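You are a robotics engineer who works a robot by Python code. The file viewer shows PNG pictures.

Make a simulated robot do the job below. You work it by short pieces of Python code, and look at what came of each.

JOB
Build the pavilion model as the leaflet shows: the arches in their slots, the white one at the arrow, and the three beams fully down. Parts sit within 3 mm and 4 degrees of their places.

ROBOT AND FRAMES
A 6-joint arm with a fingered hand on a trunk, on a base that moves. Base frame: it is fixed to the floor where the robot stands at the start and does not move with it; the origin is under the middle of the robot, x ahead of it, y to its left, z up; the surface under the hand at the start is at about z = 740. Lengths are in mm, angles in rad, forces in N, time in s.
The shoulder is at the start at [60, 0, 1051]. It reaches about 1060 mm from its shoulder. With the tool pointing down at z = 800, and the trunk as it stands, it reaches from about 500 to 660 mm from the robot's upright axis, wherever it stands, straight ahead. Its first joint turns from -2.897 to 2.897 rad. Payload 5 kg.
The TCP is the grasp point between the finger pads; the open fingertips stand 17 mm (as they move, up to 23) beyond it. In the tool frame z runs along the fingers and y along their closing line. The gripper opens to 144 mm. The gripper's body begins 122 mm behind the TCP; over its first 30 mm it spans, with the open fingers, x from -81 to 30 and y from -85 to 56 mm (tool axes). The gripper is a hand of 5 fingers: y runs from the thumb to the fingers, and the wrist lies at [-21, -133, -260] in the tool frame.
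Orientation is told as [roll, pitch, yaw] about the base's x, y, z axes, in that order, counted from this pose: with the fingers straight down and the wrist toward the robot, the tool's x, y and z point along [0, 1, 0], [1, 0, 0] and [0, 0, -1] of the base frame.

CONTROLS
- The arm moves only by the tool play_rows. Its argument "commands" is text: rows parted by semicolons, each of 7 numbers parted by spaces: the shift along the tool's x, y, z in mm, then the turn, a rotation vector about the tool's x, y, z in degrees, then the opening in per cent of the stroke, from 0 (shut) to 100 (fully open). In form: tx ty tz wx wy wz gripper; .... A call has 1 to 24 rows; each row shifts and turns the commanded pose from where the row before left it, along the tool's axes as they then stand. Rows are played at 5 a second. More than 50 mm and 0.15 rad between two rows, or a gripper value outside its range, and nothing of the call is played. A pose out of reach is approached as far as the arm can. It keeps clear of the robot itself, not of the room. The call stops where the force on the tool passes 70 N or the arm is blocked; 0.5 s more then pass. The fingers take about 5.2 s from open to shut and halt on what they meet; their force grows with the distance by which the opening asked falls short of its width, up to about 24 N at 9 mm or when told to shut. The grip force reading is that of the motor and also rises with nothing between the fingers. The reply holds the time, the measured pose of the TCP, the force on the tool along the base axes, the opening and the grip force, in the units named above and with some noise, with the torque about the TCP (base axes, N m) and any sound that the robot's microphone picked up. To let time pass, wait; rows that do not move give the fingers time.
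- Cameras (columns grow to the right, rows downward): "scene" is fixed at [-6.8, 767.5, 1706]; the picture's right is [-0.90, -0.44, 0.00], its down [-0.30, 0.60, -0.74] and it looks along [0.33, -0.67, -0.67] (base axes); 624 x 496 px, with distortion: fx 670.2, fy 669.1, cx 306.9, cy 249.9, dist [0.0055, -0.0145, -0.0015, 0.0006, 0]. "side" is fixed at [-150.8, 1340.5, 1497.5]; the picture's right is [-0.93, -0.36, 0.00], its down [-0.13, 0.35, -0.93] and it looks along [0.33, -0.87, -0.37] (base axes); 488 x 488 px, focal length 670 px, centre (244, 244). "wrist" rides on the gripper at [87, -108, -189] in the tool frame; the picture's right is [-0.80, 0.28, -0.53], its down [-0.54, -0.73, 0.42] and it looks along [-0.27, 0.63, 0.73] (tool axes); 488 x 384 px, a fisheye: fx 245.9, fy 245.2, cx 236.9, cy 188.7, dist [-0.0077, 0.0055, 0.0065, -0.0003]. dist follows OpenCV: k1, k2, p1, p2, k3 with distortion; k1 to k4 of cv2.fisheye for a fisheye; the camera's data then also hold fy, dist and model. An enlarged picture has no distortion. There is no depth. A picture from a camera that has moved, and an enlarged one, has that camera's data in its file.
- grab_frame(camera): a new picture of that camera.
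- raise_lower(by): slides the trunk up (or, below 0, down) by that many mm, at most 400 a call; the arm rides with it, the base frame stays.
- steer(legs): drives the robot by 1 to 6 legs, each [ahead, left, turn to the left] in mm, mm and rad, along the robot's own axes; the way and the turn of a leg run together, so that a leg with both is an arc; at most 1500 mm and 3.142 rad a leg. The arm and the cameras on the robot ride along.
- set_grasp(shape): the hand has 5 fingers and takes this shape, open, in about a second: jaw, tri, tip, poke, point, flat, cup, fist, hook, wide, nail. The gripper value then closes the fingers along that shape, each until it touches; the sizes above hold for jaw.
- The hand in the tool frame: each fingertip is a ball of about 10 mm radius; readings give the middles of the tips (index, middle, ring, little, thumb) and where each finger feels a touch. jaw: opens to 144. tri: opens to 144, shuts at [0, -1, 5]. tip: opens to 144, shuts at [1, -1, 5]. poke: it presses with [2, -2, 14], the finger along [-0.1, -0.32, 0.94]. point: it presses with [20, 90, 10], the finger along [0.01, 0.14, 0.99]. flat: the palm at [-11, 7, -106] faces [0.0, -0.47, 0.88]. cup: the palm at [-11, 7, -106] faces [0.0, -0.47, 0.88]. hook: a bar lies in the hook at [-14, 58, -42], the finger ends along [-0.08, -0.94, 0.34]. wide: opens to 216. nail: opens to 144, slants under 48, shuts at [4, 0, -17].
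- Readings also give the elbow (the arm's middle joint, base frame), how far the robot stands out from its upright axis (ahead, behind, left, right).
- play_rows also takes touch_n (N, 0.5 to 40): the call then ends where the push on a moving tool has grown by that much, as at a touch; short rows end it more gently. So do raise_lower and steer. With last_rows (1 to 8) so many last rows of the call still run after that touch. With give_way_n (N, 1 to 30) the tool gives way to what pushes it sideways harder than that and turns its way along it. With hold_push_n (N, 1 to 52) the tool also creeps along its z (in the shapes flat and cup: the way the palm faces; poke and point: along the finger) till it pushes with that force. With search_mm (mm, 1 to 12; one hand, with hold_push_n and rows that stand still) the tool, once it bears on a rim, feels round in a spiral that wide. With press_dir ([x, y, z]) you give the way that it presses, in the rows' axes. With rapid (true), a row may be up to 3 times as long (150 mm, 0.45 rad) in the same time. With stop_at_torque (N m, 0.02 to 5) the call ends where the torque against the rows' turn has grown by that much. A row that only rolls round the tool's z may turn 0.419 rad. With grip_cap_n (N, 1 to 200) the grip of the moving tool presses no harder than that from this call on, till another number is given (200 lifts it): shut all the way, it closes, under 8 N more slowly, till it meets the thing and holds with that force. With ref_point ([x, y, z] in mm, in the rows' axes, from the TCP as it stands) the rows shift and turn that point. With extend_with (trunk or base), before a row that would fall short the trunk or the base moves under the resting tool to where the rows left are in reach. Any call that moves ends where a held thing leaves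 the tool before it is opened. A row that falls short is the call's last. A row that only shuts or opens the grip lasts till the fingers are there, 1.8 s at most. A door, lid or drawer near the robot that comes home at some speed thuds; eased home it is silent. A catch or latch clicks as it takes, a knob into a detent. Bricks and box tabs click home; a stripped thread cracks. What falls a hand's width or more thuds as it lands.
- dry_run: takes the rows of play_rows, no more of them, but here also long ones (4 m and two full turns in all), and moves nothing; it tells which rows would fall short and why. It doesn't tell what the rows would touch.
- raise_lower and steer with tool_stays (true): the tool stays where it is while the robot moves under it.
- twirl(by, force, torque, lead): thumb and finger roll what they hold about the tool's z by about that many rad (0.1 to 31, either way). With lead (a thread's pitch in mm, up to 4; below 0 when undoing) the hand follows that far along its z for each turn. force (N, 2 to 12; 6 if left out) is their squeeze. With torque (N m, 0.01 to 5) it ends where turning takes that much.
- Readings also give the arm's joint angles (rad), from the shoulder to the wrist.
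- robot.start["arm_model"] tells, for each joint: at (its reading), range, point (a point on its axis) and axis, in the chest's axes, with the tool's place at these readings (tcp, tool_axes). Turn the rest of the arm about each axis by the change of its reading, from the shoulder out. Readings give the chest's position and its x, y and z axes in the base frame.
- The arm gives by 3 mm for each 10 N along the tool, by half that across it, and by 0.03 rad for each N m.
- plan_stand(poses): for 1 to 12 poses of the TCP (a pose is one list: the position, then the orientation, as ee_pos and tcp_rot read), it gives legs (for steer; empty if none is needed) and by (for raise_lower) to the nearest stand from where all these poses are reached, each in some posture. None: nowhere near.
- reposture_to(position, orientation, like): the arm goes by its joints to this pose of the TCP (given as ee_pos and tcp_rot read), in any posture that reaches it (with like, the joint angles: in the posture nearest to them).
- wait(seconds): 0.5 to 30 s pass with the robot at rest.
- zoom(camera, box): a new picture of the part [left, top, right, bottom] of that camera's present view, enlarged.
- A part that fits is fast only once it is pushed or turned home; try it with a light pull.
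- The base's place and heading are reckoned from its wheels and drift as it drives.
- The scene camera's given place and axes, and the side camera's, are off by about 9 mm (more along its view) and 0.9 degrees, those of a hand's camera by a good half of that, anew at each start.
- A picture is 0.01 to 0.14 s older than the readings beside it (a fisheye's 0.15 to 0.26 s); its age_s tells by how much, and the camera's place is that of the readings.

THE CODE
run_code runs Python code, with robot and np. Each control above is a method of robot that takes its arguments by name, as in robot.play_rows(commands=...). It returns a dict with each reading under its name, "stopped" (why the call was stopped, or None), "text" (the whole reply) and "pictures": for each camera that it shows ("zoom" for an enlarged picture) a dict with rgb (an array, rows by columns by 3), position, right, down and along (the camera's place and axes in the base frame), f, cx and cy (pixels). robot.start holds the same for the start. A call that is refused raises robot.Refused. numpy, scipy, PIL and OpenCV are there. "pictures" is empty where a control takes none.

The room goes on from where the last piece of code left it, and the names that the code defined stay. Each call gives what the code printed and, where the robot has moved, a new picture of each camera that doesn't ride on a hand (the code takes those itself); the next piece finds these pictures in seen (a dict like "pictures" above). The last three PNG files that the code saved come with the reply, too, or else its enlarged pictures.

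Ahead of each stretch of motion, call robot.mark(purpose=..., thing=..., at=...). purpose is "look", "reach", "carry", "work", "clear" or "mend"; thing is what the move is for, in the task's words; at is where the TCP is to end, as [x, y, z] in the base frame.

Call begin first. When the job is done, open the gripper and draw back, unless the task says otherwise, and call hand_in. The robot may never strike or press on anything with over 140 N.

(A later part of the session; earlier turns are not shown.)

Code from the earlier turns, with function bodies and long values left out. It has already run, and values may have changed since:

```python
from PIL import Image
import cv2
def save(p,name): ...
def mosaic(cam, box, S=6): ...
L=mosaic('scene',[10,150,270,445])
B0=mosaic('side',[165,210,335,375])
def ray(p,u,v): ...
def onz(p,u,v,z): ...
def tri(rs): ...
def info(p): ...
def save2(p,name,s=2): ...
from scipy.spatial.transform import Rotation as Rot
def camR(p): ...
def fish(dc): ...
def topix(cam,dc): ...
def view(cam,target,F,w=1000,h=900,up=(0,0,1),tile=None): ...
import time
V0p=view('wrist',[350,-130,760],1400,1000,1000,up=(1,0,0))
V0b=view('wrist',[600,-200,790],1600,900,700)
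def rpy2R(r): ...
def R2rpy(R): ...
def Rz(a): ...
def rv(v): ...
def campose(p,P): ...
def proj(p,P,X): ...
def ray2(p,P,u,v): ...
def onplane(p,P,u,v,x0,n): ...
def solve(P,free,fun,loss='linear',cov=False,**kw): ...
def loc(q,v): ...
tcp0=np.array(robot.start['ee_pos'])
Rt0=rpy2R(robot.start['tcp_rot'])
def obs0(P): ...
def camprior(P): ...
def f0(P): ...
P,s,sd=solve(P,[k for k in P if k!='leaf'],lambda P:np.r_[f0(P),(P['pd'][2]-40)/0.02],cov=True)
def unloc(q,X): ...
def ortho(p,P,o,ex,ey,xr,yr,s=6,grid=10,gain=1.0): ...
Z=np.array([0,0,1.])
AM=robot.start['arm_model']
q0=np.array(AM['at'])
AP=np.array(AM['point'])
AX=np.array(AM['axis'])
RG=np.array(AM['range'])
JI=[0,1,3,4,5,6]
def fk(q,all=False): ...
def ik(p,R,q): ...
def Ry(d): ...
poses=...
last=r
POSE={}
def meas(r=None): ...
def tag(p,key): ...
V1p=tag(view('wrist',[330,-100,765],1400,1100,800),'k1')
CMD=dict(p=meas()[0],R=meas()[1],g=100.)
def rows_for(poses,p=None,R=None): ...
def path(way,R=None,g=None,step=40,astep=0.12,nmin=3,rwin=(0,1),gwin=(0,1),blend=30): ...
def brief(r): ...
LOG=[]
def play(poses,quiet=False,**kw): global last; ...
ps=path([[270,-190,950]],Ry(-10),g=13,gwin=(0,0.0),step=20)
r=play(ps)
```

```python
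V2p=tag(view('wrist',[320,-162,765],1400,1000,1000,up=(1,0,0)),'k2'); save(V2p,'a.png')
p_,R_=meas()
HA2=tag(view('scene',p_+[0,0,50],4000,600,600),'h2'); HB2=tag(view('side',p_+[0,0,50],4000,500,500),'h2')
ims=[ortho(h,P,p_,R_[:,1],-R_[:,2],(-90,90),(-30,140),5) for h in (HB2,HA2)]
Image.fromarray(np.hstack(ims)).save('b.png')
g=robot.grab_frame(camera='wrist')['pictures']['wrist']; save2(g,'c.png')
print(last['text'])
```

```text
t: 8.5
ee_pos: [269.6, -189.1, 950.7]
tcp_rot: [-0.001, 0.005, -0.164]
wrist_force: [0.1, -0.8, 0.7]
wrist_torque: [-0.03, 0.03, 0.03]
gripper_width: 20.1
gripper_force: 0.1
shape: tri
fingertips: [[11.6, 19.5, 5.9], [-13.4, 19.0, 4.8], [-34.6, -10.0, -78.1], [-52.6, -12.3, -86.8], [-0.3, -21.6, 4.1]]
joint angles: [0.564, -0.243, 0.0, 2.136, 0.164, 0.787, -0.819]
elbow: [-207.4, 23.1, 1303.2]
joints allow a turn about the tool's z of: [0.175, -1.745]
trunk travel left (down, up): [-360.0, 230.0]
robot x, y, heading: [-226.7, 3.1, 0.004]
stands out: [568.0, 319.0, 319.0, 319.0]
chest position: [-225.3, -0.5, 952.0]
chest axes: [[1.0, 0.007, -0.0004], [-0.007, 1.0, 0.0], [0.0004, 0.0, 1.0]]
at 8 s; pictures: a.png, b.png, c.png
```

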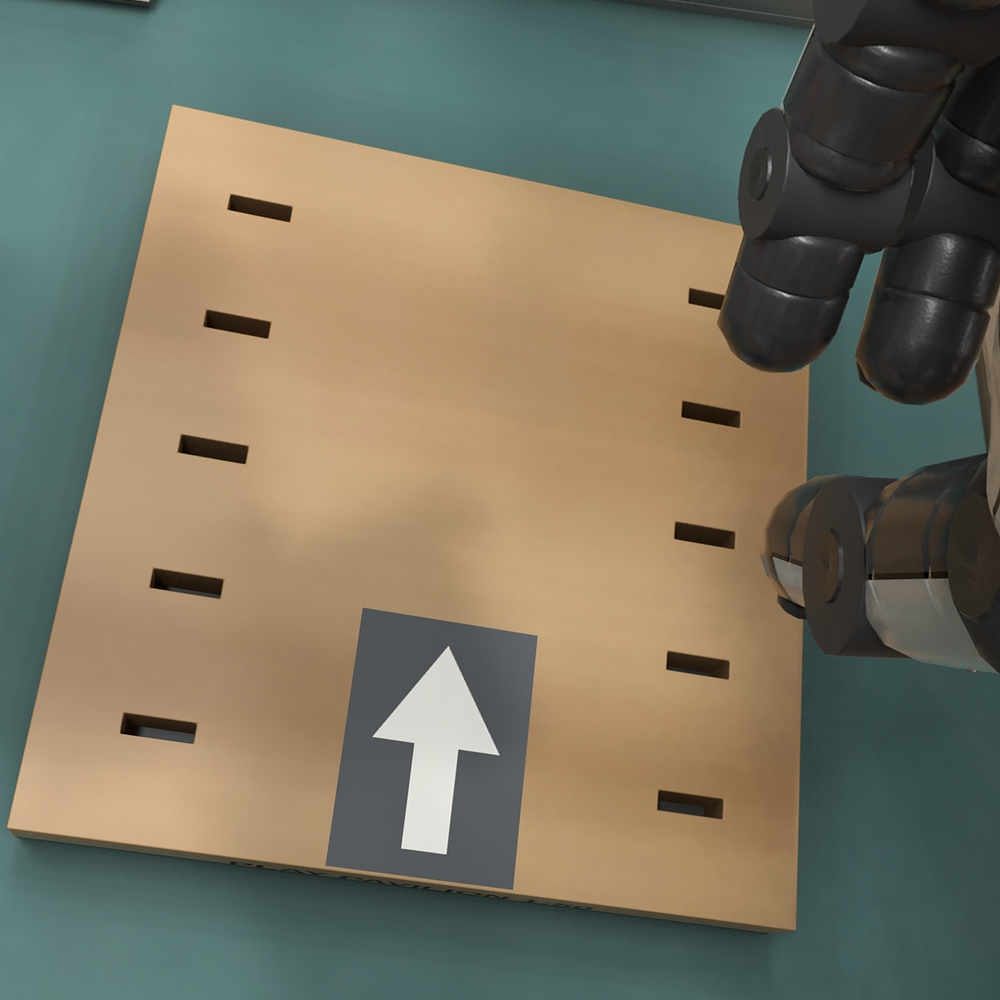

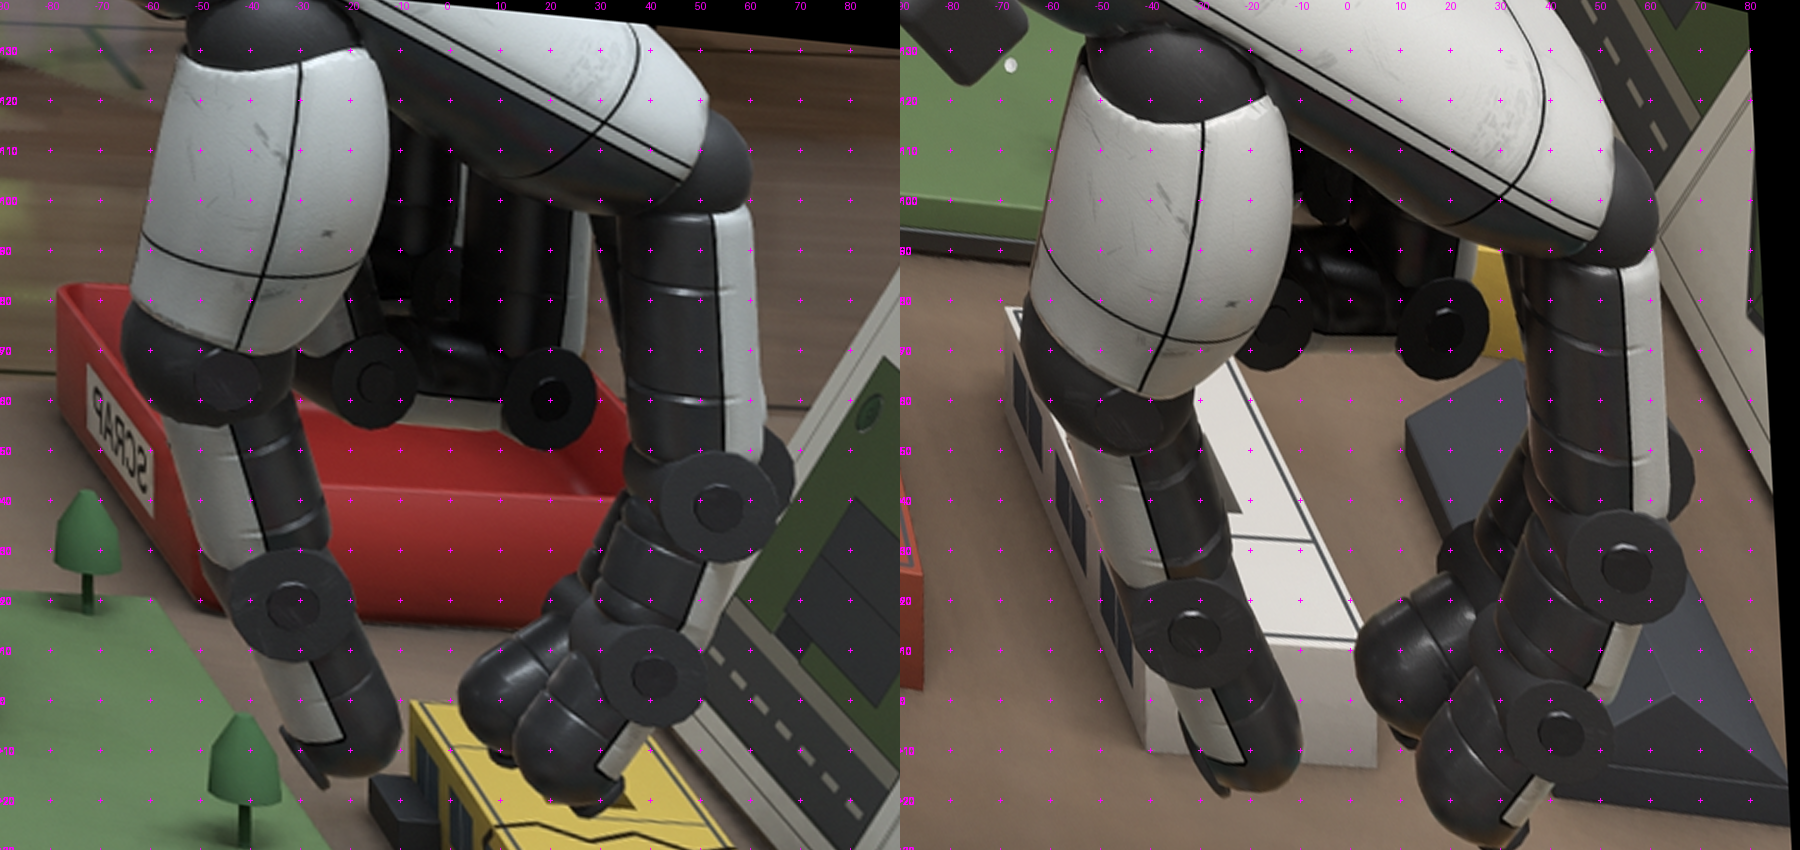

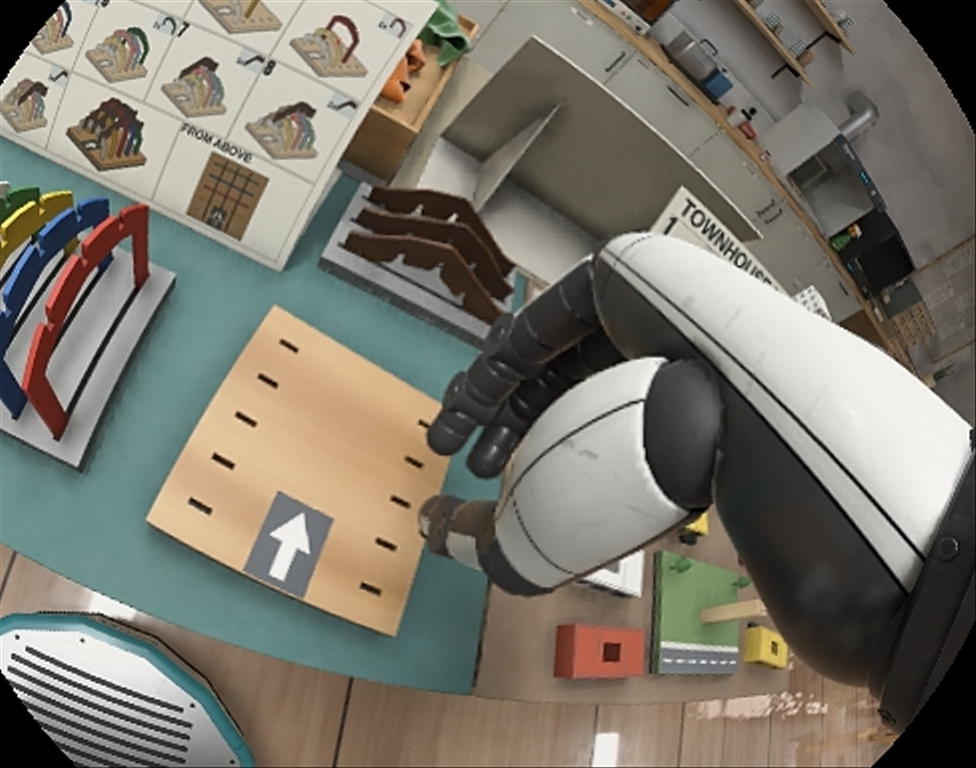

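```python
for p in (V0p,V1p,V2p): print(p['Rt'].T@(p['position']-p['piv']),np.degrees(Rot.from_matrix(p['Rt'].T@p['Rc']).as_rotvec()))
from scipy.ndimage import map_coordinates, gaussian_filter
from matplotlib.path import Path as MPath
```

```text
[  87.3  -106.96 -189.18] [-34.9   45.94 142.25]
[  87.72 -108.37 -189.94] [-34.94  45.65 142.15]
[  90.57 -107.28 -187.26] [-35.2   45.78 142.32]
Traceback (most recent call last):
  File "code13", line 3, in <module>
    from matplotlib.path import Path as MPath
ModuleNotFoundError: No module named 'matplotlib'
at 8 s; pictures: none, as the robot has not moved
```

```python
from scipy.ndimage import map_coordinates, gaussian_filter
def inpoly(pts,poly):
    x,y=pts[:,0:1],pts[:,1:2]; a=poly; b=np.roll(poly,-1,0)
    c=((a[:,1]>y)!=(b[:,1]>y))&(x<(b[:,0]-a[:,0])*(y-a[:,1])/(b[:,1]-a[:,1]+1e-12)+a[:,0])
    return c.sum(1)%2==1
def rect(cx,cy,a,b): return np.array([[cx-a,cy-b],[cx+a,cy-b],[cx+a,cy+b],[cx-a,cy+b]],float)
ARCH=['W','Y','R','B','G']; BEAM=['b1','b2','b3']
# part frame: x along the part, y = thickness, z up; origin: centre notch bottom (arch) / centre notch top (beam)
def partR(q): return Rz(np.radians(q[3]))@rv(np.radians([q[4],q[5],0]))
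def partq(o,R):
    yaw=np.arctan2(R[1,0]-R[0,1],R[0,0]+R[1,1]); w=np.degrees(Rot.from_matrix(Rz(yaw).T@R).as_rotvec()); return np.r_[o,np.degrees(yaw),w[:2]]
def archpoly(P,k):
    s=P['as']; H=P['ah'][0]+P['ah'][1]*dict(W=0,G=1,Y=2,B=3,R=4)[k]
    nw,nx,nz,xo,xi,ch=s[:6]
    h=[(nw,0),(nw,s[6]),(nw+ch,s[7]),(nx/2,s[8]),(nx-nw-ch,s[9]),(nx-nw,s[10]),(nx-nw,nz),(nx+nw,nz),(nx+nw,s[11]),(nx+nw+ch,s[12]),(xi,s[13]),(xo,s[14]),(xo,-H),(xi,-H),(xi,s[15]),(nx+nw,s[16]),(nx-nw,s[17]),(nw,s[18])]
    h=np.array(h); return np.vstack([h,h[::-1]*[-1,1]])
def beampoly(P):  # +x: green end
    s=P['bs']; nw,mw,Lh=s[:3]; zs=np.array([-4,-2,0,-1,-3])*P['ah'][1]; top=P['bt']; bot=P['bb']; sh=P['bh']
    pts=[(-Lh,bot[0])]
    for i in range(5):
        x=(i-2)*40; pts+=[(x-mw,bot[1+2*i]),(x-nw,sh[2*i]),(x-nw,zs[i]),(x+nw,zs[i]),(x+nw,sh[2*i+1]),(x+mw,bot[2+2*i])]
    pts+=[(Lh,bot[11])]
    xs=[-Lh]+[(i-2)*40+d*nw for i in range(5) for d in(-1,1)]+[Lh]
    return np.array(pts+list(zip(xs,top))[::-1])
MY=np.array([[1,0,0],[0,0,1],[0,-1,0.]]).T
def prism(P,k):
    # origin, R (u,v,w), outer polygon, holes, w0, w1
    q=P[k]
    if k=='plate':
        d=P['pd']; return q[:3],Rz(np.radians(q[3])),rect(0,0,d[0],d[1]),[rect((i-2)*d[2],b*d[3],*P['ps']) for i in range(5) for b in(1,-1)],P['tz'][0]-q[2],0
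    if k=='rack': return q[:3],Rz(np.radians(q[3])),rect(0,0,*P['rd']),[rect(0,(i-2)*P['rs'][2],*P['rs'][:2]) for i in range(5)],P['tz'][0]-q[2],0
    if k=='brack': return q[:3],Rz(np.radians(q[3])),rect(0,0,*P['bd']),[rect((i-1)*P['brs'][2],0,*P['brs'][:2]) for i in range(3)],P['tz'][0]-q[2],0
    t=P['th'][0]/2
    return q[:3],partR(q)@MY,(archpoly(P,k) if k in ARCH else beampoly(P)),[],-t,t
def edges(P,k):
    o,R,po,hs,w0,w1=prism(P,k); A=[];B=[]
    for pl in [po]+hs:
        A.append(np.c_[pl,np.full(len(pl),w1)]);B.append(np.roll(A[-1],-1,0))
    if not hs:
        A.append(np.c_[po,np.full(len(po),w0)]);B.append(np.roll(A[-1],-1,0))
    A.append(np.c_[po,np.full(len(po),w0)]);B.append(np.c_[po,np.full(len(po),w1)])
    return np.vstack(A)@R.T+o,np.vstack(B)@R.T+o
def occl(P,k,X,c):
    o,R,po,hs,w0,w1=prism(P,k); x=(X-o)@R; cc=(c-o)@R; d=cc-x; d/=np.linalg.norm(d,axis=1)[:,None]; hit=np.zeros(len(X),bool)
    for w in np.linspace(w0+.02,w1-.02,9):
        t=(w-x[:,2])/d[:,2]; m=(t>0.01)&~hit
        if m.any(): hit[m]=inpoly((x+d*t[:,None])[m,:2],po)
    y=x+d*0.3; m=(y[:,2]>w0)&(y[:,2]<w1)&~hit
    if m.any(): hit[m]=inpoly(y[m,:2],po)
    return hit
def handballs(p):
    if 'ft' not in p: return []
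    ft=p['ft']; S=[]
    def seg(a,b,r0,r1): 
        for t in np.linspace(0,1,7): S.append((np.array(a,float)*(1-t)+np.array(b,float)*t,r0*(1-t)+r1*t))
    for i in range(4):
        if ft[i][2]>-40: seg(ft[i],ft[i]+[0,15,-19],11.5,15); seg(ft[i]+[0,15,-19],[ft[i][0],44,-45],15,17); seg([ft[i][0],44,-45],[ft[i][0],42,-110],17,17)
        else: seg(ft[i],[ft[i][0],35,-50],18,18); seg([ft[i][0],35,-50],[ft[i][0],35,-110],18,18)
    seg(ft[4],ft[4]+[0,-11,-26],12,17); seg(ft[4]+[0,-11,-26],[0,-46,-70],17,20); seg([0,-46,-70],[0,-35,-130],22,28)
    for x in (0,-30,-55): seg([x,35,-115],[x*.6-5,-70,-175],28,38)
    seg([-21,-70,-175],[-21,-133,-260],48,60); seg([87,-108,-189],[60,-110,-210],28,28) if p['cam']!='wrist' else None
    return [(p['piv']+p['Rt']@c,r) for c,r in S]
ALL=['plate','rack','brack']+ARCH+BEAM
def samples(p,P,k,others=ALL,spx=7):
    A,B=edges(P,k); c,Rv=campose(p,P)
    ok=((A-c)@Rv[:,2]>30)&((B-c)@Rv[:,2]>30)
    a,b=proj(p,P,A),proj(p,P,B); Ln=np.minimum(np.linalg.norm(b-a,axis=1),3000); E=[];T=[]
    for i in np.where(ok&(Ln>7))[0]:
        n=max(1,int((Ln[i]-6)/spx)); m=3/Ln[i]; E+=[i]*n; T+=list(m+(1-2*m)*(np.arange(n)+.5)/n)
    if not E: return None
    E=np.array(E);T=np.array(T); X=A[E]+(B[E]-A[E])*T[:,None]; uv=proj(p,P,X); h,w=p['rgb'].shape[:2]
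    v=(uv[:,0]>8)&(uv[:,0]<w-8)&(uv[:,1]>8)&(uv[:,1]<h-8)
    for o_ in others:
        if v.any(): v[v]=~occl(P,o_,X[v],c)
    d=c-X; dl=np.linalg.norm(d,axis=1); d/=dl[:,None]
    for cb,r in handballs(p):
        t=np.clip(((cb-X)*d).sum(1),0,dl); v&=np.linalg.norm(X+d*t[:,None]-cb,axis=1)>r
    tg=(b-a)[E]; tg/=np.linalg.norm(tg,axis=1)[:,None]
    return E[v],T[v],uv[v],tg[v]
def match(p,P,k,rng=5,others=ALL,thr=2.0):
    s=samples(p,P,k,others)
    if s is None or len(s[0])==0: return None
    E,T,uv,tg=s; n=np.c_[-tg[:,1],tg[:,0]]
    if 'g' not in p: p['g']=[gaussian_filter(p['rgb'][...,c].astype(np.float32),0.7) for c in range(3)]; p['bad']=cv2.dilate((p['rgb'].max(2)==0).astype(np.uint8),np.ones((9,9)))
    off=np.arange(-rng-1,rng+1.01,0.5)
    pts=uv[:,None,None,:]+n[:,None,None,:]*off[None,:,None,None]+tg[:,None,None,:]*np.array([-2,-1,0,1,2])[None,None,:,None]
    pr=np.stack([map_coordinates(g,[pts[...,1],pts[...,0]],order=1,mode='nearest').mean(2) for g in p['g']],-1)
    gr=np.linalg.norm(pr[:,2:]-pr[:,:-2],axis=2); of=off[1:-1]
    pk=(gr[:,1:-1]>=gr[:,2:])&(gr[:,1:-1]>=gr[:,:-2])
    sc=np.where(pk&(gr[:,1:-1]>thr),np.sqrt(gr[:,1:-1])*np.exp(-.5*(of[1:-1]/(0.6*rng))**2),0); j=sc.argmax(1)+1; I=np.arange(len(j))
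    g0,g1,g2=gr[I,j-1],gr[I,j],gr[I,j+1]; d=of[j]+0.5*np.clip(0.5*(g0-g2)/(g0-2*g1+g2-1e-9),-1,1)
    ok=(sc.max(1)>0)&(p['bad'][uv[:,1].astype(int),uv[:,0].astype(int)]==0)
    return dict(p=p,k=k,E=E[ok],T=T[ok],uv=(uv+n*d[:,None])[ok],n=n[ok],w=np.minimum(1,g1[ok]/12)) if ok.any() else None
def eres(P,Ms,raw=False):
    ed={};out=[]
    for m in Ms:
        if m['k'] not in ed: ed[m['k']]=edges(P,m['k'])
        A,B=ed[m['k']]; X=A[m['E']]+(B[m['E']]-A[m['E']])*m['T'][:,None]
        e=((proj(m['p'],P,X)-m['uv'])*m['n']).sum(1); out.append(e if raw else e*m['w']*m.get('rw',1))
    return out if raw else np.concatenate(out)
def efit(P,jobs,free,prior=None,rngs=(8,4,2.5),verbose=True,others=ALL):
    for rng in rngs:
        Ms=[m for m in (match(p,P,k,rng,others) for p,ks in jobs for k in ks) if m]
        for it in range(2):
            for m,e in zip(Ms,eres(P,Ms,True)): m['rw']=1/np.sqrt(1+(e/(rng*(0.5 if it==0 else 0.22)))**2)
            P,s,sd=solve(P,free,lambda Q:np.r_[eres(Q,Ms),prior(Q) if prior else []],cov=True,max_nfev=6)
    if verbose:
        print(' '.join(f"{m['p']['cam'][:2]}{m['p'].get('key','')}/{m['k']}:{len(e)},{np.median(np.abs(e)):.2f}" for m,e in zip(Ms,eres(P,Ms,True))))
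    return P,sd
def overlay(p,P,ks,s=1,others=ALL,gain=1.0):
    im=cv2.warpAffine(np.clip(p['rgb']*float(gain),0,255).astype(np.uint8),np.array([[s,0,0],[0,s,0.]]),(int(p['rgb'].shape[1]*s),int(p['rgb'].shape[0]*s)),flags=cv2.INTER_CUBIC)
    for k in ks:
        sm=samples(p,P,k,others,5)
        if sm is None: continue
        for u,v in sm[2]: cv2.circle(im,(int(round(u*s*16)),int(round(v*s*16))),12,(255,0,255),-1,cv2.LINE_AA,4)
    return im
def show(ims,name):
    if not isinstance(ims,list): ims=[ims]
    h=max(i.shape[0] for i in ims); Image.fromarray(np.hstack([np.pad(i,((0,h-i.shape[0]),(0,0),(0,0))) for i in ims])).save(name)
P.update(ps=np.array([3.,10]),rs=np.array([84,2.9,40]),brs=np.array([2.9,106,44]),th=np.array([5.]),ah=np.array([76.7,12]))
P['as']=np.array([3,44,-10,82,64,2,8.5,12.3,10.5,5,0.5,-2,0.5,-7.5,-22,-34,-23,-20.5,-12])
for k,j in dict(W=0,G=1,Y=2,B=3,R=4).items(): P[k]=np.r_[loc(P['rack'],[0.5,80-40*j,60.5+12*j]),P['rack'][3],0,0]
P['bs']=np.array([3,6.5,101.]); zs=np.array([-48,-24,0,-12,-36.])
P['bt']=np.array([-26.5,-24.3,-23.3,-1.7,1.7,23.3,23.7,12.7,10.5,-11,-12.3,-16]); P['bb']=np.array([-66,-65,-61,-44,-37,-19,-17,-26,-32,-49,-53,-56.]); P['bh']=np.array([-57,-56,-34,-31,-9,-8,-19,-22,-44,-45.])
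for k,x,yw in [('b1',-44,90),('b2',0,-90),('b3',44,90)]: P[k]=np.r_[loc(P['brack'],[x,2*np.sign(yw),47]),P['brack'][3]+yw,0,3]
def ptfit(p,O):
    global P
    P[p['key']]=np.zeros(6)
    P,s=solve(P,[p['key']],lambda Q:np.r_[np.concatenate([proj(p,Q,X)[0]-uv for X,uv in O]),Q[p['key']]/10]); print(P[p['key']],np.abs(s.fun).max())
pl=lambda a,b:loc(P['plate'],[a*P['pd'][0],b*P['pd'][1],0]); sl=lambda i,b:loc(P['plate'],[(i-3)*P['pd'][2],b*P['pd'][3],0])
ptfit(V1p,[(pl(1,1),(598,235)),(pl(-1,1),(250,524)),(pl(1,-1),(1040,424)),(sl(1,-1),(716,712)),(sl(1,1),(372,513))])
ptfit(V2p,[(pl(1,1),(173,104)),(pl(-1,1),(7,828)),(pl(-1,-1),(796,930)),(sl(4,-1),(711,414)),(sl(1,1),(159,729))])
P['k0']=np.zeros(6)
show([overlay(V1p,P,ALL),overlay(V0b,P,ALL,gain=1.5)],'a.png'); show(overlay(B0,P,ALL),'b.png')
```

```text
[-0.08 -1.87  1.09  0.6  -0.95 -1.53] 0.8195612975548556
[-2.11 -4.86  1.27 -2.    1.65 -2.83] 0.7641296931701618
at 8 s; pictures: a.png, b.png
```

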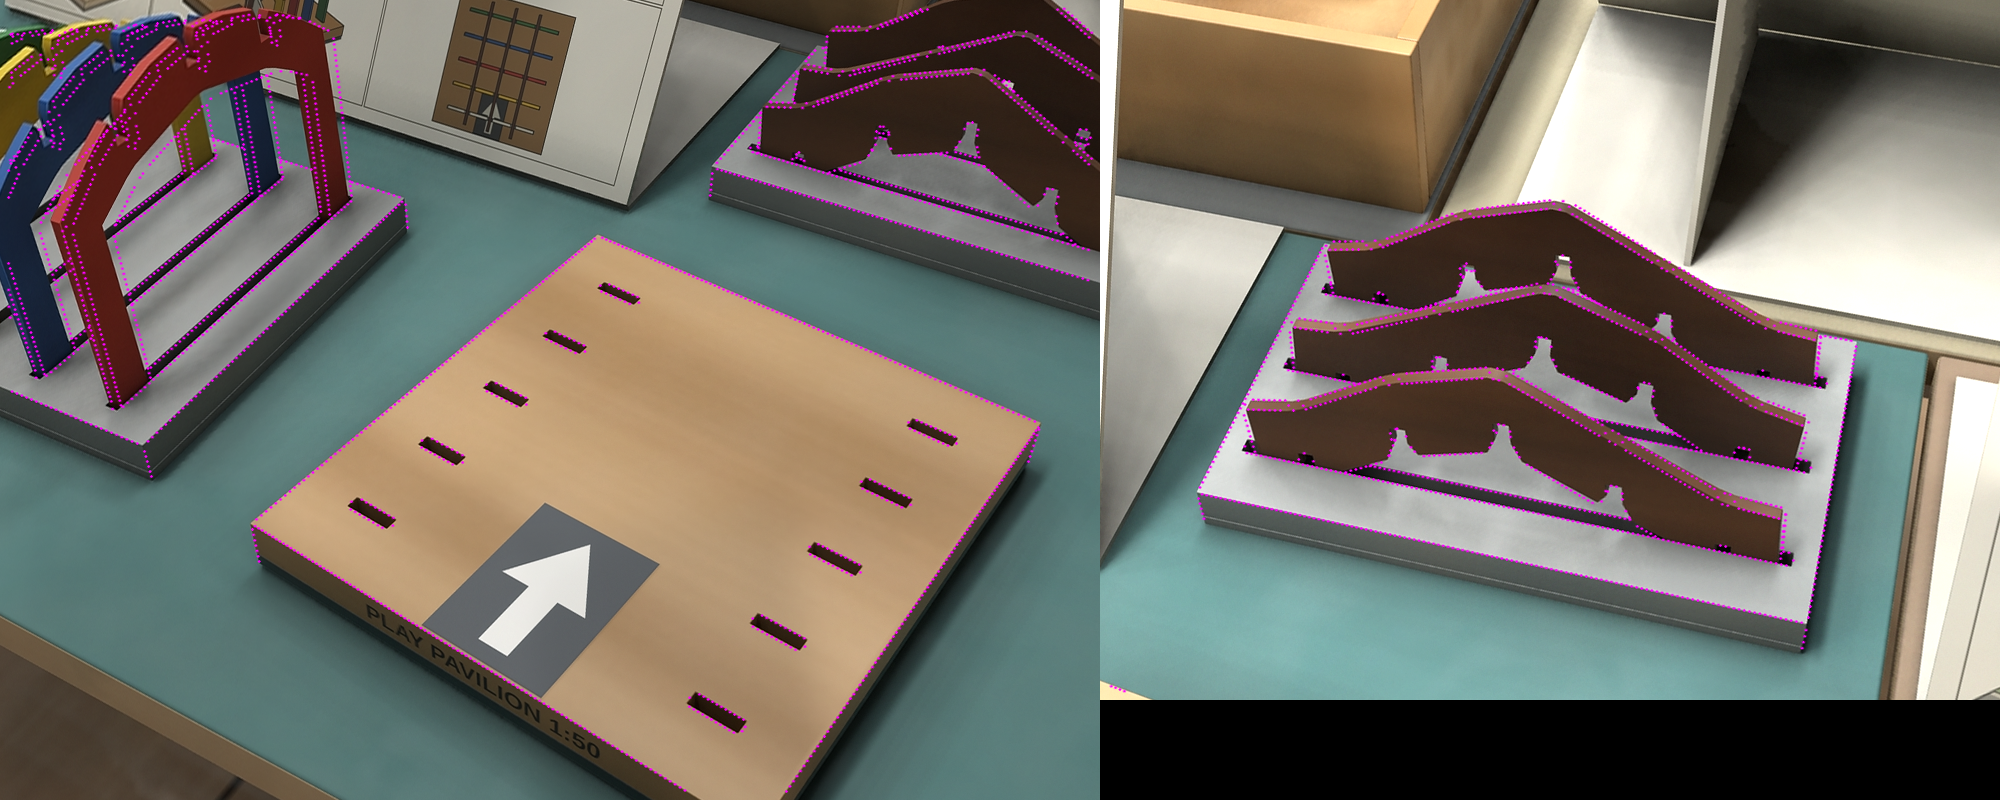

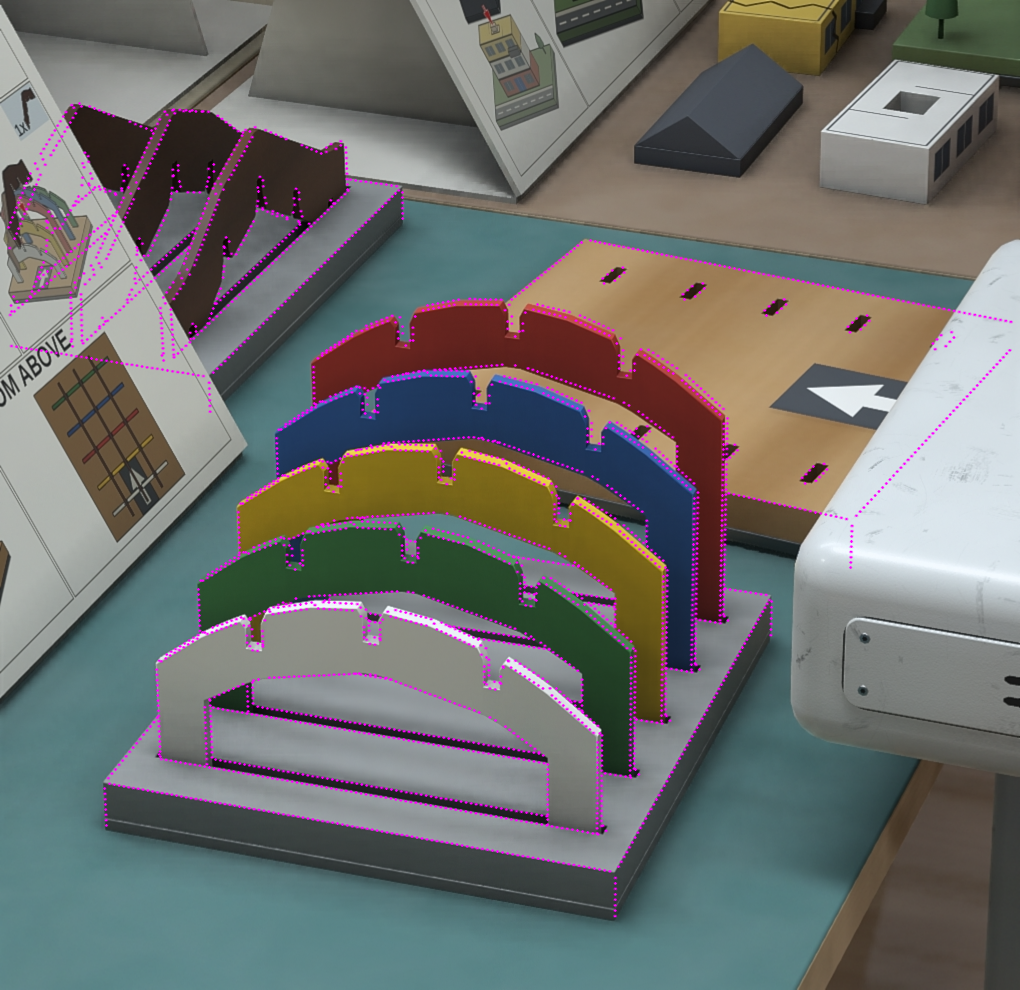

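```python
CAMT=np.array([87.5,-107.7,-189.3]); CAMR=Rot.from_matrix(np.array([p['Rt'].T@p['Rc'] for p in (V0p,V1p)])).mean().as_matrix()
def retag(p):
    if p['cam']=='wrist' and 'pos_raw' not in p:
        p['pos_raw'],p['Rc_raw']=p['position'],p['Rc']; p['position']=p['piv']+p['Rt']@CAMT; p['Rc']=p['Rt']@CAMR
    return p
def tag(p,key):
    p['piv'],p['Rt']=meas(); p['ft']=np.array(last['fingertips'])
    if p['cam']=='wrist':
        p['key']=key; POSE[key]=dict(last,cmd=dict(CMD))
        if key not in P: P[key]=np.zeros(6)
    return retag(p)
for p in (V0p,V0b,V1p,V2p): retag(p)
HA2.pop('key');HB2.pop('key')
_prism=prism
def prism(P,k):
    if k=='leaf':
        o=np.array([494,-63,742.]); u=np.array([0,1,0.]); v=np.array([146,0,267.]); Lv=np.linalg.norm(v); v/=Lv
        return o,np.array([u,v,np.cross(u,v)]).T,np.array([[0,0],[425,0],[425,Lv],[0,Lv]]),[],-3,3
    return _prism(P,k)
ALL.append('leaf'); OBJ=ALL[:-1]; BASES=OBJ[:3]
A2=view('scene',[370,-30,780],4000,1500,1650); B2=view('side',[370,-30,780],4000,1200,950)
V2r=tag(view('wrist',[340,80,810],1200,700,900),'k2'); V2b=tag(view('wrist',[590,-200,790],1500,900,600),'k2')
ptfit(V1p,[(pl(1,1),(598,235)),(pl(-1,1),(250,524)),(pl(1,-1),(1040,424)),(sl(1,-1),(716,712)),(sl(1,1),(372,513))])
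ptfit(V2p,[(pl(1,1),(173,104)),(pl(-1,1),(7,828)),(pl(-1,-1),(796,930)),(sl(4,-1),(711,414)),(sl(1,1),(159,729))])
ptfit(V0p,[(X,(u,v)) for p,X,u,v in obs0(P) if p is V0p])
def gprior(Q):
    return np.concatenate([camprior(Q),Q['k0']/[3,3,1.5,3,3,5]]+[Q[k]/[.8,.8,.8,3,3,3] for k in Q if k[0]=='k' and k!='k0']+[[(Q['pd'][2]-40)/0.003]])*0.5
t=time.time()
jobs=[(A2,BASES),(B2,BASES),(V0p,BASES),(V0b,['brack']),(V1p,BASES),(V2p,['plate']),(V2r,['rack']),(V2b,['brack'])]
P,sd=efit(P,jobs,['c_scene','c_side','c_wrist','k0','k1','k2','plate','pd','ps','rack','rd','rs','brack','bd','brs'],gprior,(5,3))
for k in sd: print(k,P[k],sd[k])
print(time.time()-t)
for k,j in dict(W=0,G=1,Y=2,B=3,R=4).items(): P[k]=np.r_[loc(P['rack'],[0.5,80-40*j+(68+12*j)*0.035,60.5+12*j]),P['rack'][3],-2,0]
for k,x,yw in [('b1',-44,90),('b2',0,-90),('b3',44,90)]: P[k]=np.r_[loc(P['brack'],[x,2*np.sign(yw),47]),P['brack'][3]+yw,0,3]
for k in ARCH:
    P,sd=efit(P,[(A2,[k]),(B2,[k])],[k],None,(6,4))
for k in BEAM:
    P,sd=efit(P,[(p,[k]) for p in (A2,B2,V0b,V2b)],[k],None,(6,4))
for k in ARCH+BEAM: print(k,unloc(P['rack' if k in ARCH else 'brack'],P[k][:3]),P[k][3:])
show([overlay(V2r,P,OBJ),overlay(V2b,P,OBJ,gain=1.5)],'a.png')
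```

```text
[-1.01 -1.81  1.56 -0.46  0.55 -0.72] 0.8193123444906405
[-1.43 -2.85 -0.5  -3.32  1.58 -6.38] 0.8323066908540113
[ 1.01 -0.1  -0.04  1.24 -1.64 -0.77] 0.5069631154480589
sc/plate:422,0.07 sc/rack:582,0.11 sc/brack:241,0.10 si/plate:180,0.07 si/rack:396,0.17 si/brack:91,0.06 wrk0/plate:444,0.08 wrk0/rack:115,0.06 wrk0/brack:138,0.04 wrk0/brack:301,0.06 wrk1/plate:410,0.07 wrk1/rack:234,0.07 wrk1/brack:166,0.09 wrk2/plate:531,0.09 wrk2/rack:344,0.09 wrk2/brack:252,0.05
c_scene [  6.33   3.   -17.55  -1.94   4.52   0.49] [5.15 4.62 5.88 0.34 3.08 2.79]
c_side [ -4.81   1.53  -4.65 -10.6   -4.17   3.97] [6.69 4.93 5.63 0.35 3.83 1.6 ]
c_wrist [ 3.39  0.13  5.82 -1.52  3.89  2.75] [4.57 4.59 5.95 3.92 3.66 4.37]
k0 [ 2.51  1.61 -0.5   2.6  -1.55  2.78] [1.28 1.25 1.07 3.28 3.28 3.68]
k1 [0.41 0.09 0.81 0.03 1.54 1.25] [1.27 1.29 1.06 3.28 3.28 3.67]
k2 [-0.46 -0.4  -0.71 -2.57  0.31 -3.71] [1.24 1.31 1.06 3.27 3.28 3.67]
plate [ 324.45 -161.03  762.78   -6.28] [4.96 4.94 5.39 0.24]
pd [109.89 104.95  40.    73.05] [0.04 0.05 0.01 0.05]
ps [2.81 9.5 ] [0.02 0.04]
rack [331.18 128.51 758.91   2.28] [4.75 4.94 5.39 0.24]
rd [ 94.96 104.92] [0.05 0.05]
rs [84.3   2.98 40.  ] [0.2  0.01 0.02]
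brack [ 598.84 -201.69  758.69    0.37] [5.01 5.2  5.39 0.24]
bd [ 69.92 115.03] [0.05 0.06]
brs [  2.97 106.16  43.99] [0.02 0.18 0.04]
2.8060996532440186
sc/W:267,0.32 si/W:244,0.64
sc/Y:292,0.35 si/Y:232,0.62
sc/R:318,0.33 si/R:222,0.53
sc/B:303,0.34 si/B:233,0.60
sc/G:284,0.33 si/G:231,0.63
sc/b1:170,0.49 si/b1:100,0.44 wrk0/b1:205,0.53 wrk2/b1:210,0.61
sc/b2:153,0.39 si/b2:53,0.37 wrk0/b2:181,0.54 wrk2/b2:182,0.72
sc/b3:104,0.72 si/b3:11,0.58 wrk0/b3:185,0.55 wrk2/b3:179,0.59
W [ 0.05 81.83 61.24] [ 2.06 -0.44  0.28]
Y [ 0.01  2.75 85.31] [ 1.89 -0.51  0.4 ]
R [  0.  -75.5 109.4] [ 1.85 -0.92  0.43]
B [ -0.   -36.41  97.34] [ 1.92 -0.73  0.42]
G [ 0.09 42.17 73.12] [ 1.96 -0.47  0.37]
b1 [-44.05   2.25  46.99] [90.36 -0.55  3.53]
b2 [-0.01 -2.48 46.93] [-89.66   0.68   3.53]
b3 [43.96  2.32 46.91] [90.13 -0.91  3.7 ]
at 8 s; pictures: a.png
```

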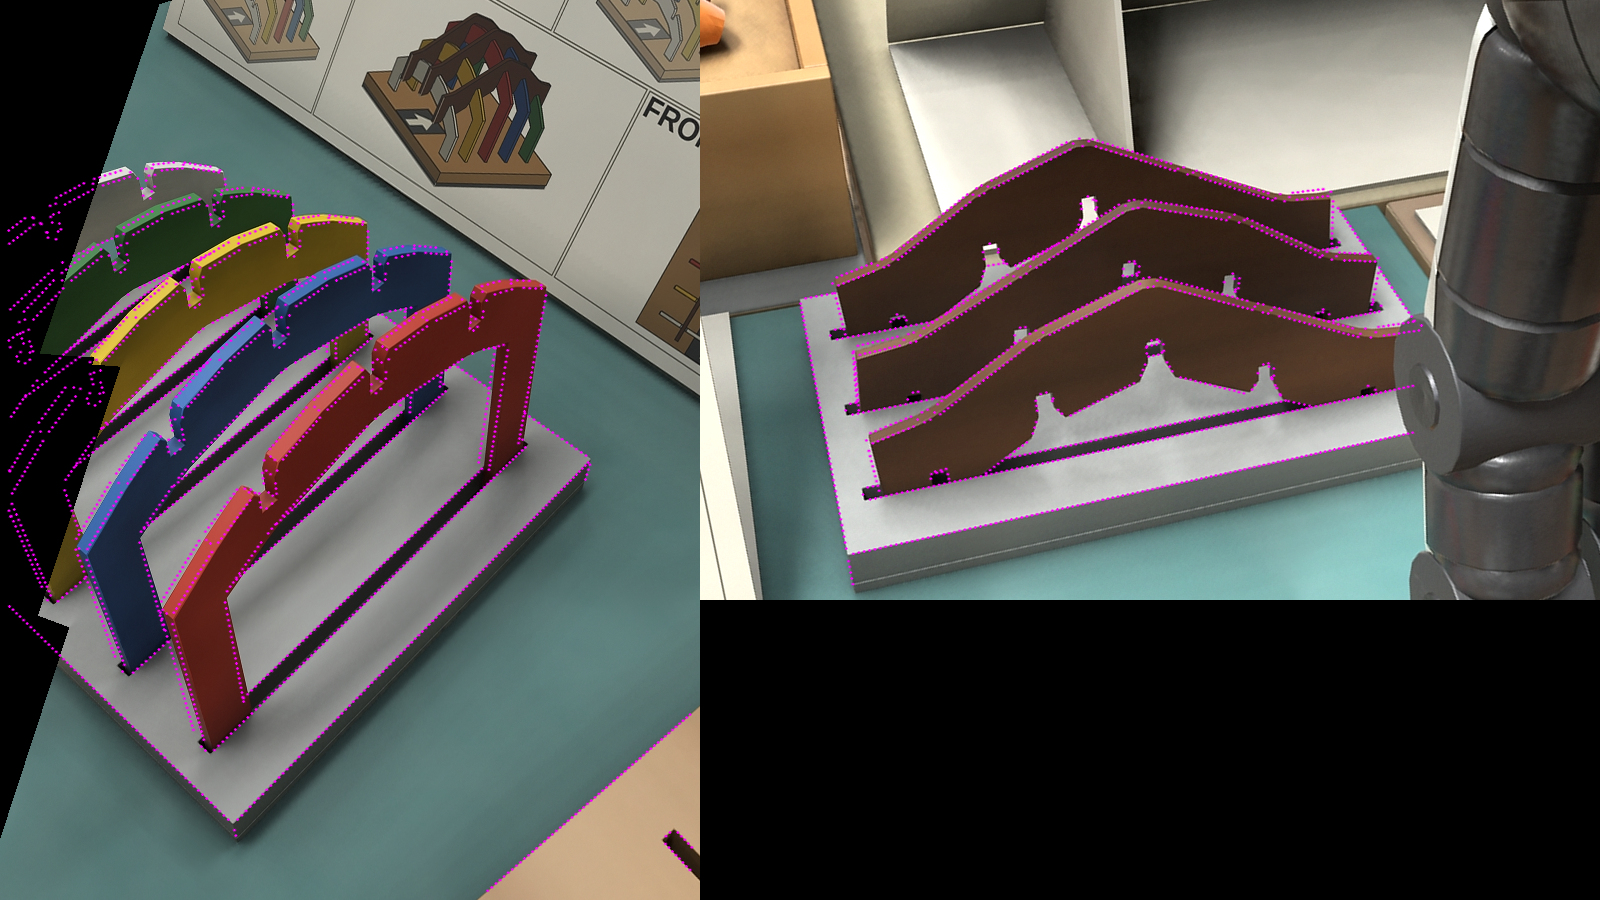

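```python
P['tz']=np.array([P['rack'][2]-20])
for k,j in dict(W=0,G=1,Y=2,B=3,R=4).items(): P[k]=np.r_[loc(P['rack'],[0,80-40*j+(68+12*j)*0.035,61+12*j]),P['rack'][3],-2,0]
P0={k:v.copy() for k,v in P.items()}
def shp(ks): return lambda Q:np.concatenate([(Q[k]-P0[k])/4 for k in ks])
P,sd=efit(P,[(p,ARCH) for p in (A2,B2,V1p,V2r)],ARCH+['as','th'],shp(['as','th']),(5,4,3,2))
P['bt'][0]=-29; P0['bt'][0]=-29
P,sd=efit(P,[(p,BEAM) for p in (A2,B2,V0b,V2b,V1p)],BEAM+['bs','bt','bb','bh'],shp(['bs','bt','bb','bh']),(5,4,3,2))
for k in ARCH+BEAM: print(k,unloc(P['rack' if k in ARCH else 'brack'],P[k][:3]),P[k][3:])
for k in ['as','th','bs','bt','bb','bh']: print(k,P[k])
def toolpose(key,P,p=None):
    r=POSE[key]; o,R=meas(r); d=P[key]; return o+d[:3],rv(d[3:]*1e-3)@R
def tips_overlay(p,key,P,s=1):
    im=overlay(p,P,[],s); o,R=toolpose(key,P); c,Rv=campose(p,P)
    for i in (0,1,4):
        X=o+R@np.array(POSE[key]['fingertips'][i]); d=(X-c)/np.linalg.norm(X-c); a=np.cross(d,Z); a/=np.linalg.norm(a); b=np.cross(d,a)
        for u,v in proj(p,P,np.array([X+10*(a*np.cos(t)+b*np.sin(t)) for t in np.arange(0,6.28,.1)]+[X])): cv2.circle(im,(int(u*s*16),int(v*s*16)),14,(255,0,255),-1,cv2.LINE_AA,4)
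    u,v=(proj(p,P,o)[0]*s).astype(int); return im[max(0,v-250):v+250,max(0,u-250):u+250]
show([tips_overlay(V2p,'k2',P),tips_overlay(HA2,'k2',P,2),tips_overlay(HB2,'k2',P,2.5)],'a.png')
```

```text
sc/W:265,0.14 sc/Y:289,0.16 sc/R:314,0.13 sc/B:295,0.12 sc/G:281,0.18 si/W:246,0.26 si/Y:231,0.32 si/R:210,0.17 si/B:227,0.24 si/G:233,0.21 wrk1/Y:62,0.17 wrk1/R:267,0.17 wrk1/B:174,0.17 wrk1/G:17,0.43 wrk2/W:36,0.19 wrk2/Y:131,0.10 wrk2/R:294,0.14 wrk2/B:241,0.12 wrk2/G:89,0.21
sc/b1:165,0.14 sc/b2:146,0.16 sc/b3:98,0.13 si/b1:94,0.16 si/b2:51,0.09 si/b3:11,0.12 wrk0/b1:203,0.10 wrk0/b2:175,0.07 wrk0/b3:177,0.14 wrk2/b1:202,0.12 wrk2/b2:175,0.17 wrk2/b3:166,0.16 wrk1/b1:136,0.14 wrk1/b2:84,0.11 wrk1/b3:40,0.14
W [-0.04 82.13 61.88] [ 2.31 -1.72 -0.05]
Y [-0.06  3.11 86.  ] [ 2.26 -1.84 -0.  ]
R [ -0.   -75.23 109.93] [ 2.29 -2.31  0.03]
B [ -0.02 -36.09  97.95] [ 2.29 -2.11  0.04]
G [-0.04 42.65 73.95] [ 2.31 -1.85 -0.05]
b1 [-43.97   2.03  46.24] [90.44 -0.08  3.4 ]
b2 [-0.01 -2.17 46.26] [-89.6    0.15   3.5 ]
b3 [43.98  2.07 46.23] [90.39 -0.22  3.45]
as [  2.95  44.03 -10.37  81.85  64.17   1.84   9.17  12.95  10.48   4.87  -0.56  -2.71   0.54  -8.91 -22.81 -34.61 -24.37 -21.61 -12.66]
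th [4.9]
bs [  2.89   6.41 100.01]
bt [-27.39 -23.94 -21.62  -1.03   2.42  23.05  23.93  13.65  11.07  -9.5  -11.83 -15.24]
bb [-66.   -65.   -59.58 -42.9  -35.16 -18.87 -16.86 -25.03 -30.7  -47.44 -53.   -56.  ]
bh [-57.   -56.   -33.64 -30.52  -9.33  -8.68 -19.31 -21.85 -44.   -45.  ]
at 8 s; pictures: a.png
```

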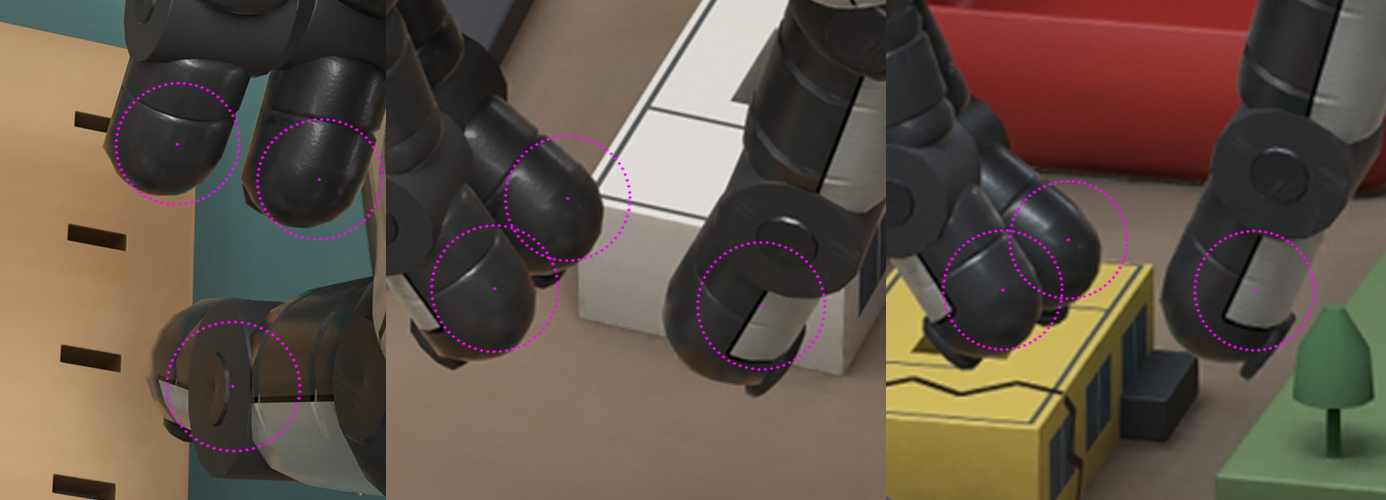

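```python
TIPS=[]
def addtips(p,key,s,offs):
    o,R=toolpose(key,P)
    for i,d in offs.items():
        TIPS.append((p,key,i,proj(p,P,o+R@np.array(POSE[key]['fingertips'][i]))[0]+np.array(d)/s))
addtips(V2p,'k2',1,{0:(-10,-6),1:(-14,-5),4:(-15,-20)})
addtips(HA2,'k2',2,{0:(-17,14),1:(-21,18),4:(-29,12)})
addtips(HB2,'k2',2.5,{0:(-17,14),1:(-20,20),4:(-30,9)})
def tipres(Q):
    out=[]
    for p,key,i,uv in TIPS:
        o,R=toolpose(key,Q); X=o+R@np.array(POSE[key]['fingertips'][i]); out.append((proj(p,Q,X)[0]-uv)*np.linalg.norm(X-p['position'])/p['f'])
    return np.concatenate(out)
GJ=list(jobs)
def gfit(rngs=(3,)):
    global P
    old={k:P[k].copy() for k in BASES}
    P,sd=efit(P,GJ,['c_scene','c_side','c_wrist','plate','rack','brack']+[k for k in P if k[0]=='k'],lambda Q:np.r_[gprior(Q),tipres(Q)/0.8*0.5],rngs,verbose=False)
    for k in ARCH+BEAM:
        b='rack' if k in ARCH else 'brack'; P[k]=np.r_[loc(P[b],unloc(old[b],P[k][:3])),P[k][3]+P[b][3]-old[b][3],P[k][4:]]
    P['tz']=np.array([P['rack'][2]-20]); return sd
gfit(); sd=gfit()
for k in sd: print(k,P[k],sd[k]/2)
print(tipres(P)); print(P['W'])
```

```text
c_scene [  8.8    1.17 -19.89  -1.91   5.12   1.08] [2.03 0.72 1.06 0.14 1.41 1.28]
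c_side [ -2.8   -1.16  -5.98 -10.62  -3.4    4.29] [3.13 0.71 1.08 0.16 1.76 0.74]
c_wrist [ 4.83  1.8   1.89 -1.81  4.47  3.13] [0.54 0.56 0.76 1.88 1.78 2.1 ]
plate [ 321.26 -161.98  765.71   -6.32] [0.69 0.85 0.77 0.11]
rack [328.24 127.54 761.82   2.23] [0.99 0.85 0.77 0.11]
brack [ 595.6  -202.88  761.62    0.33] [0.68 1.12 0.77 0.11]
k1 [0.3  0.5  0.77 0.27 1.73 1.08] [0.6  0.58 0.53 1.63 1.62 1.82]
k2 [-0.25 -0.74 -0.77 -2.3   0.56 -3.89] [0.57 0.58 0.53 1.63 1.62 1.82]
k0 [ 2.4   1.83 -0.53  2.77 -1.39  2.61] [0.61 0.61 0.53 1.63 1.62 1.83]
[-0.33 -0.74 -0.01 -1.05  0.25  0.8  -0.69 -0.09 -0.05 -0.73  1.1   0.21 -0.57  0.37 -0.05 -0.67  1.56  1.19]
[325.   209.61 823.7    2.25  -1.72  -0.05]
at 8 s; pictures: none, as the robot has not moved
```

```python
def grasp_pose(k,yaw_add=90,tx=6.8,dz=10.0,ty=0):
    q=P[k]; R=Ry(q[3]+yaw_add); c=q[:3]+partR(q)@np.array([0,0,dz-5])
    return c+R[:,0]*tx+R[:,1]*(ty+0.8)+[0,0,5],R
gp,gR=grasp_pose('W',ty=2); print(gp)
ps=path([[gp[0],gp[1],945],gp+[0,0,38]],gR,g=9.5,rwin=(0,0.9),blend=[(150,60)])
print(len(ps),robot.dry_run(commands=rows_for(ps))['text'])
robot.mark(purpose='reach',thing='white arch',at=list(map(float,gp)))
r=play(ps); print(r['fingertips'],r['joint angles'])
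V3=tag(view('wrist',[325,170,800],1000,1200,1000,up=(0,1,0)),'k3')
P,sd=efit(P,[(V3,['rack']+ARCH)],['k3'],lambda Q:Q['k3']/[2,2,2,6,6,6],(14,8,4,2.5)); print(P['k3'])
show(overlay(V3,P,OBJ),'a.png')
```

```text
[318.09 212.29 833.7 ]
22 every row is in reach
fingertips at the last pose, as now bent (base frame): [[303.0, 231.0, 866.0], [328.0, 232.0, 867.0], [351.0, 204.0, 950.0], [368.0, 203.0, 959.0], [316.0, 192.0, 868.0]]
t 14.0 pos [317.1 212.1 872.4] rpy [ 0.    0.29 92.19] F [0.4, 0.0, 0.8] T [0.03, 0.01, 0.05] w 13.3 gf 0.1 stop: None
   meas-cmd [-0.99 -0.19  0.7 ] [-0.29 -0.01 -0.07] trunk -360.0
    joints allow a turn about the tool's z of: [1.047, -0.873]
[[12.0, 17.0, 5.9], [-11.5, 17.0, 5.3], [-35.2, -9.8, -78.1], [-52.3, -11.4, -87.6], [0.4, -17.9, 5.1]] [-0.15, 0.265, 0.0, 1.77, 0.337, 1.342, -2.15]
wrk3/rack:477,0.34 wrk3/W:65,1.28 wrk3/Y:101,0.50 wrk3/R:27,1.44 wrk3/B:110,0.45 wrk3/G:126,0.64
[ 1.27 -0.27 -1.   -8.67  3.88 -2.32]
at 14 s; pictures: scene, side, a.png
```

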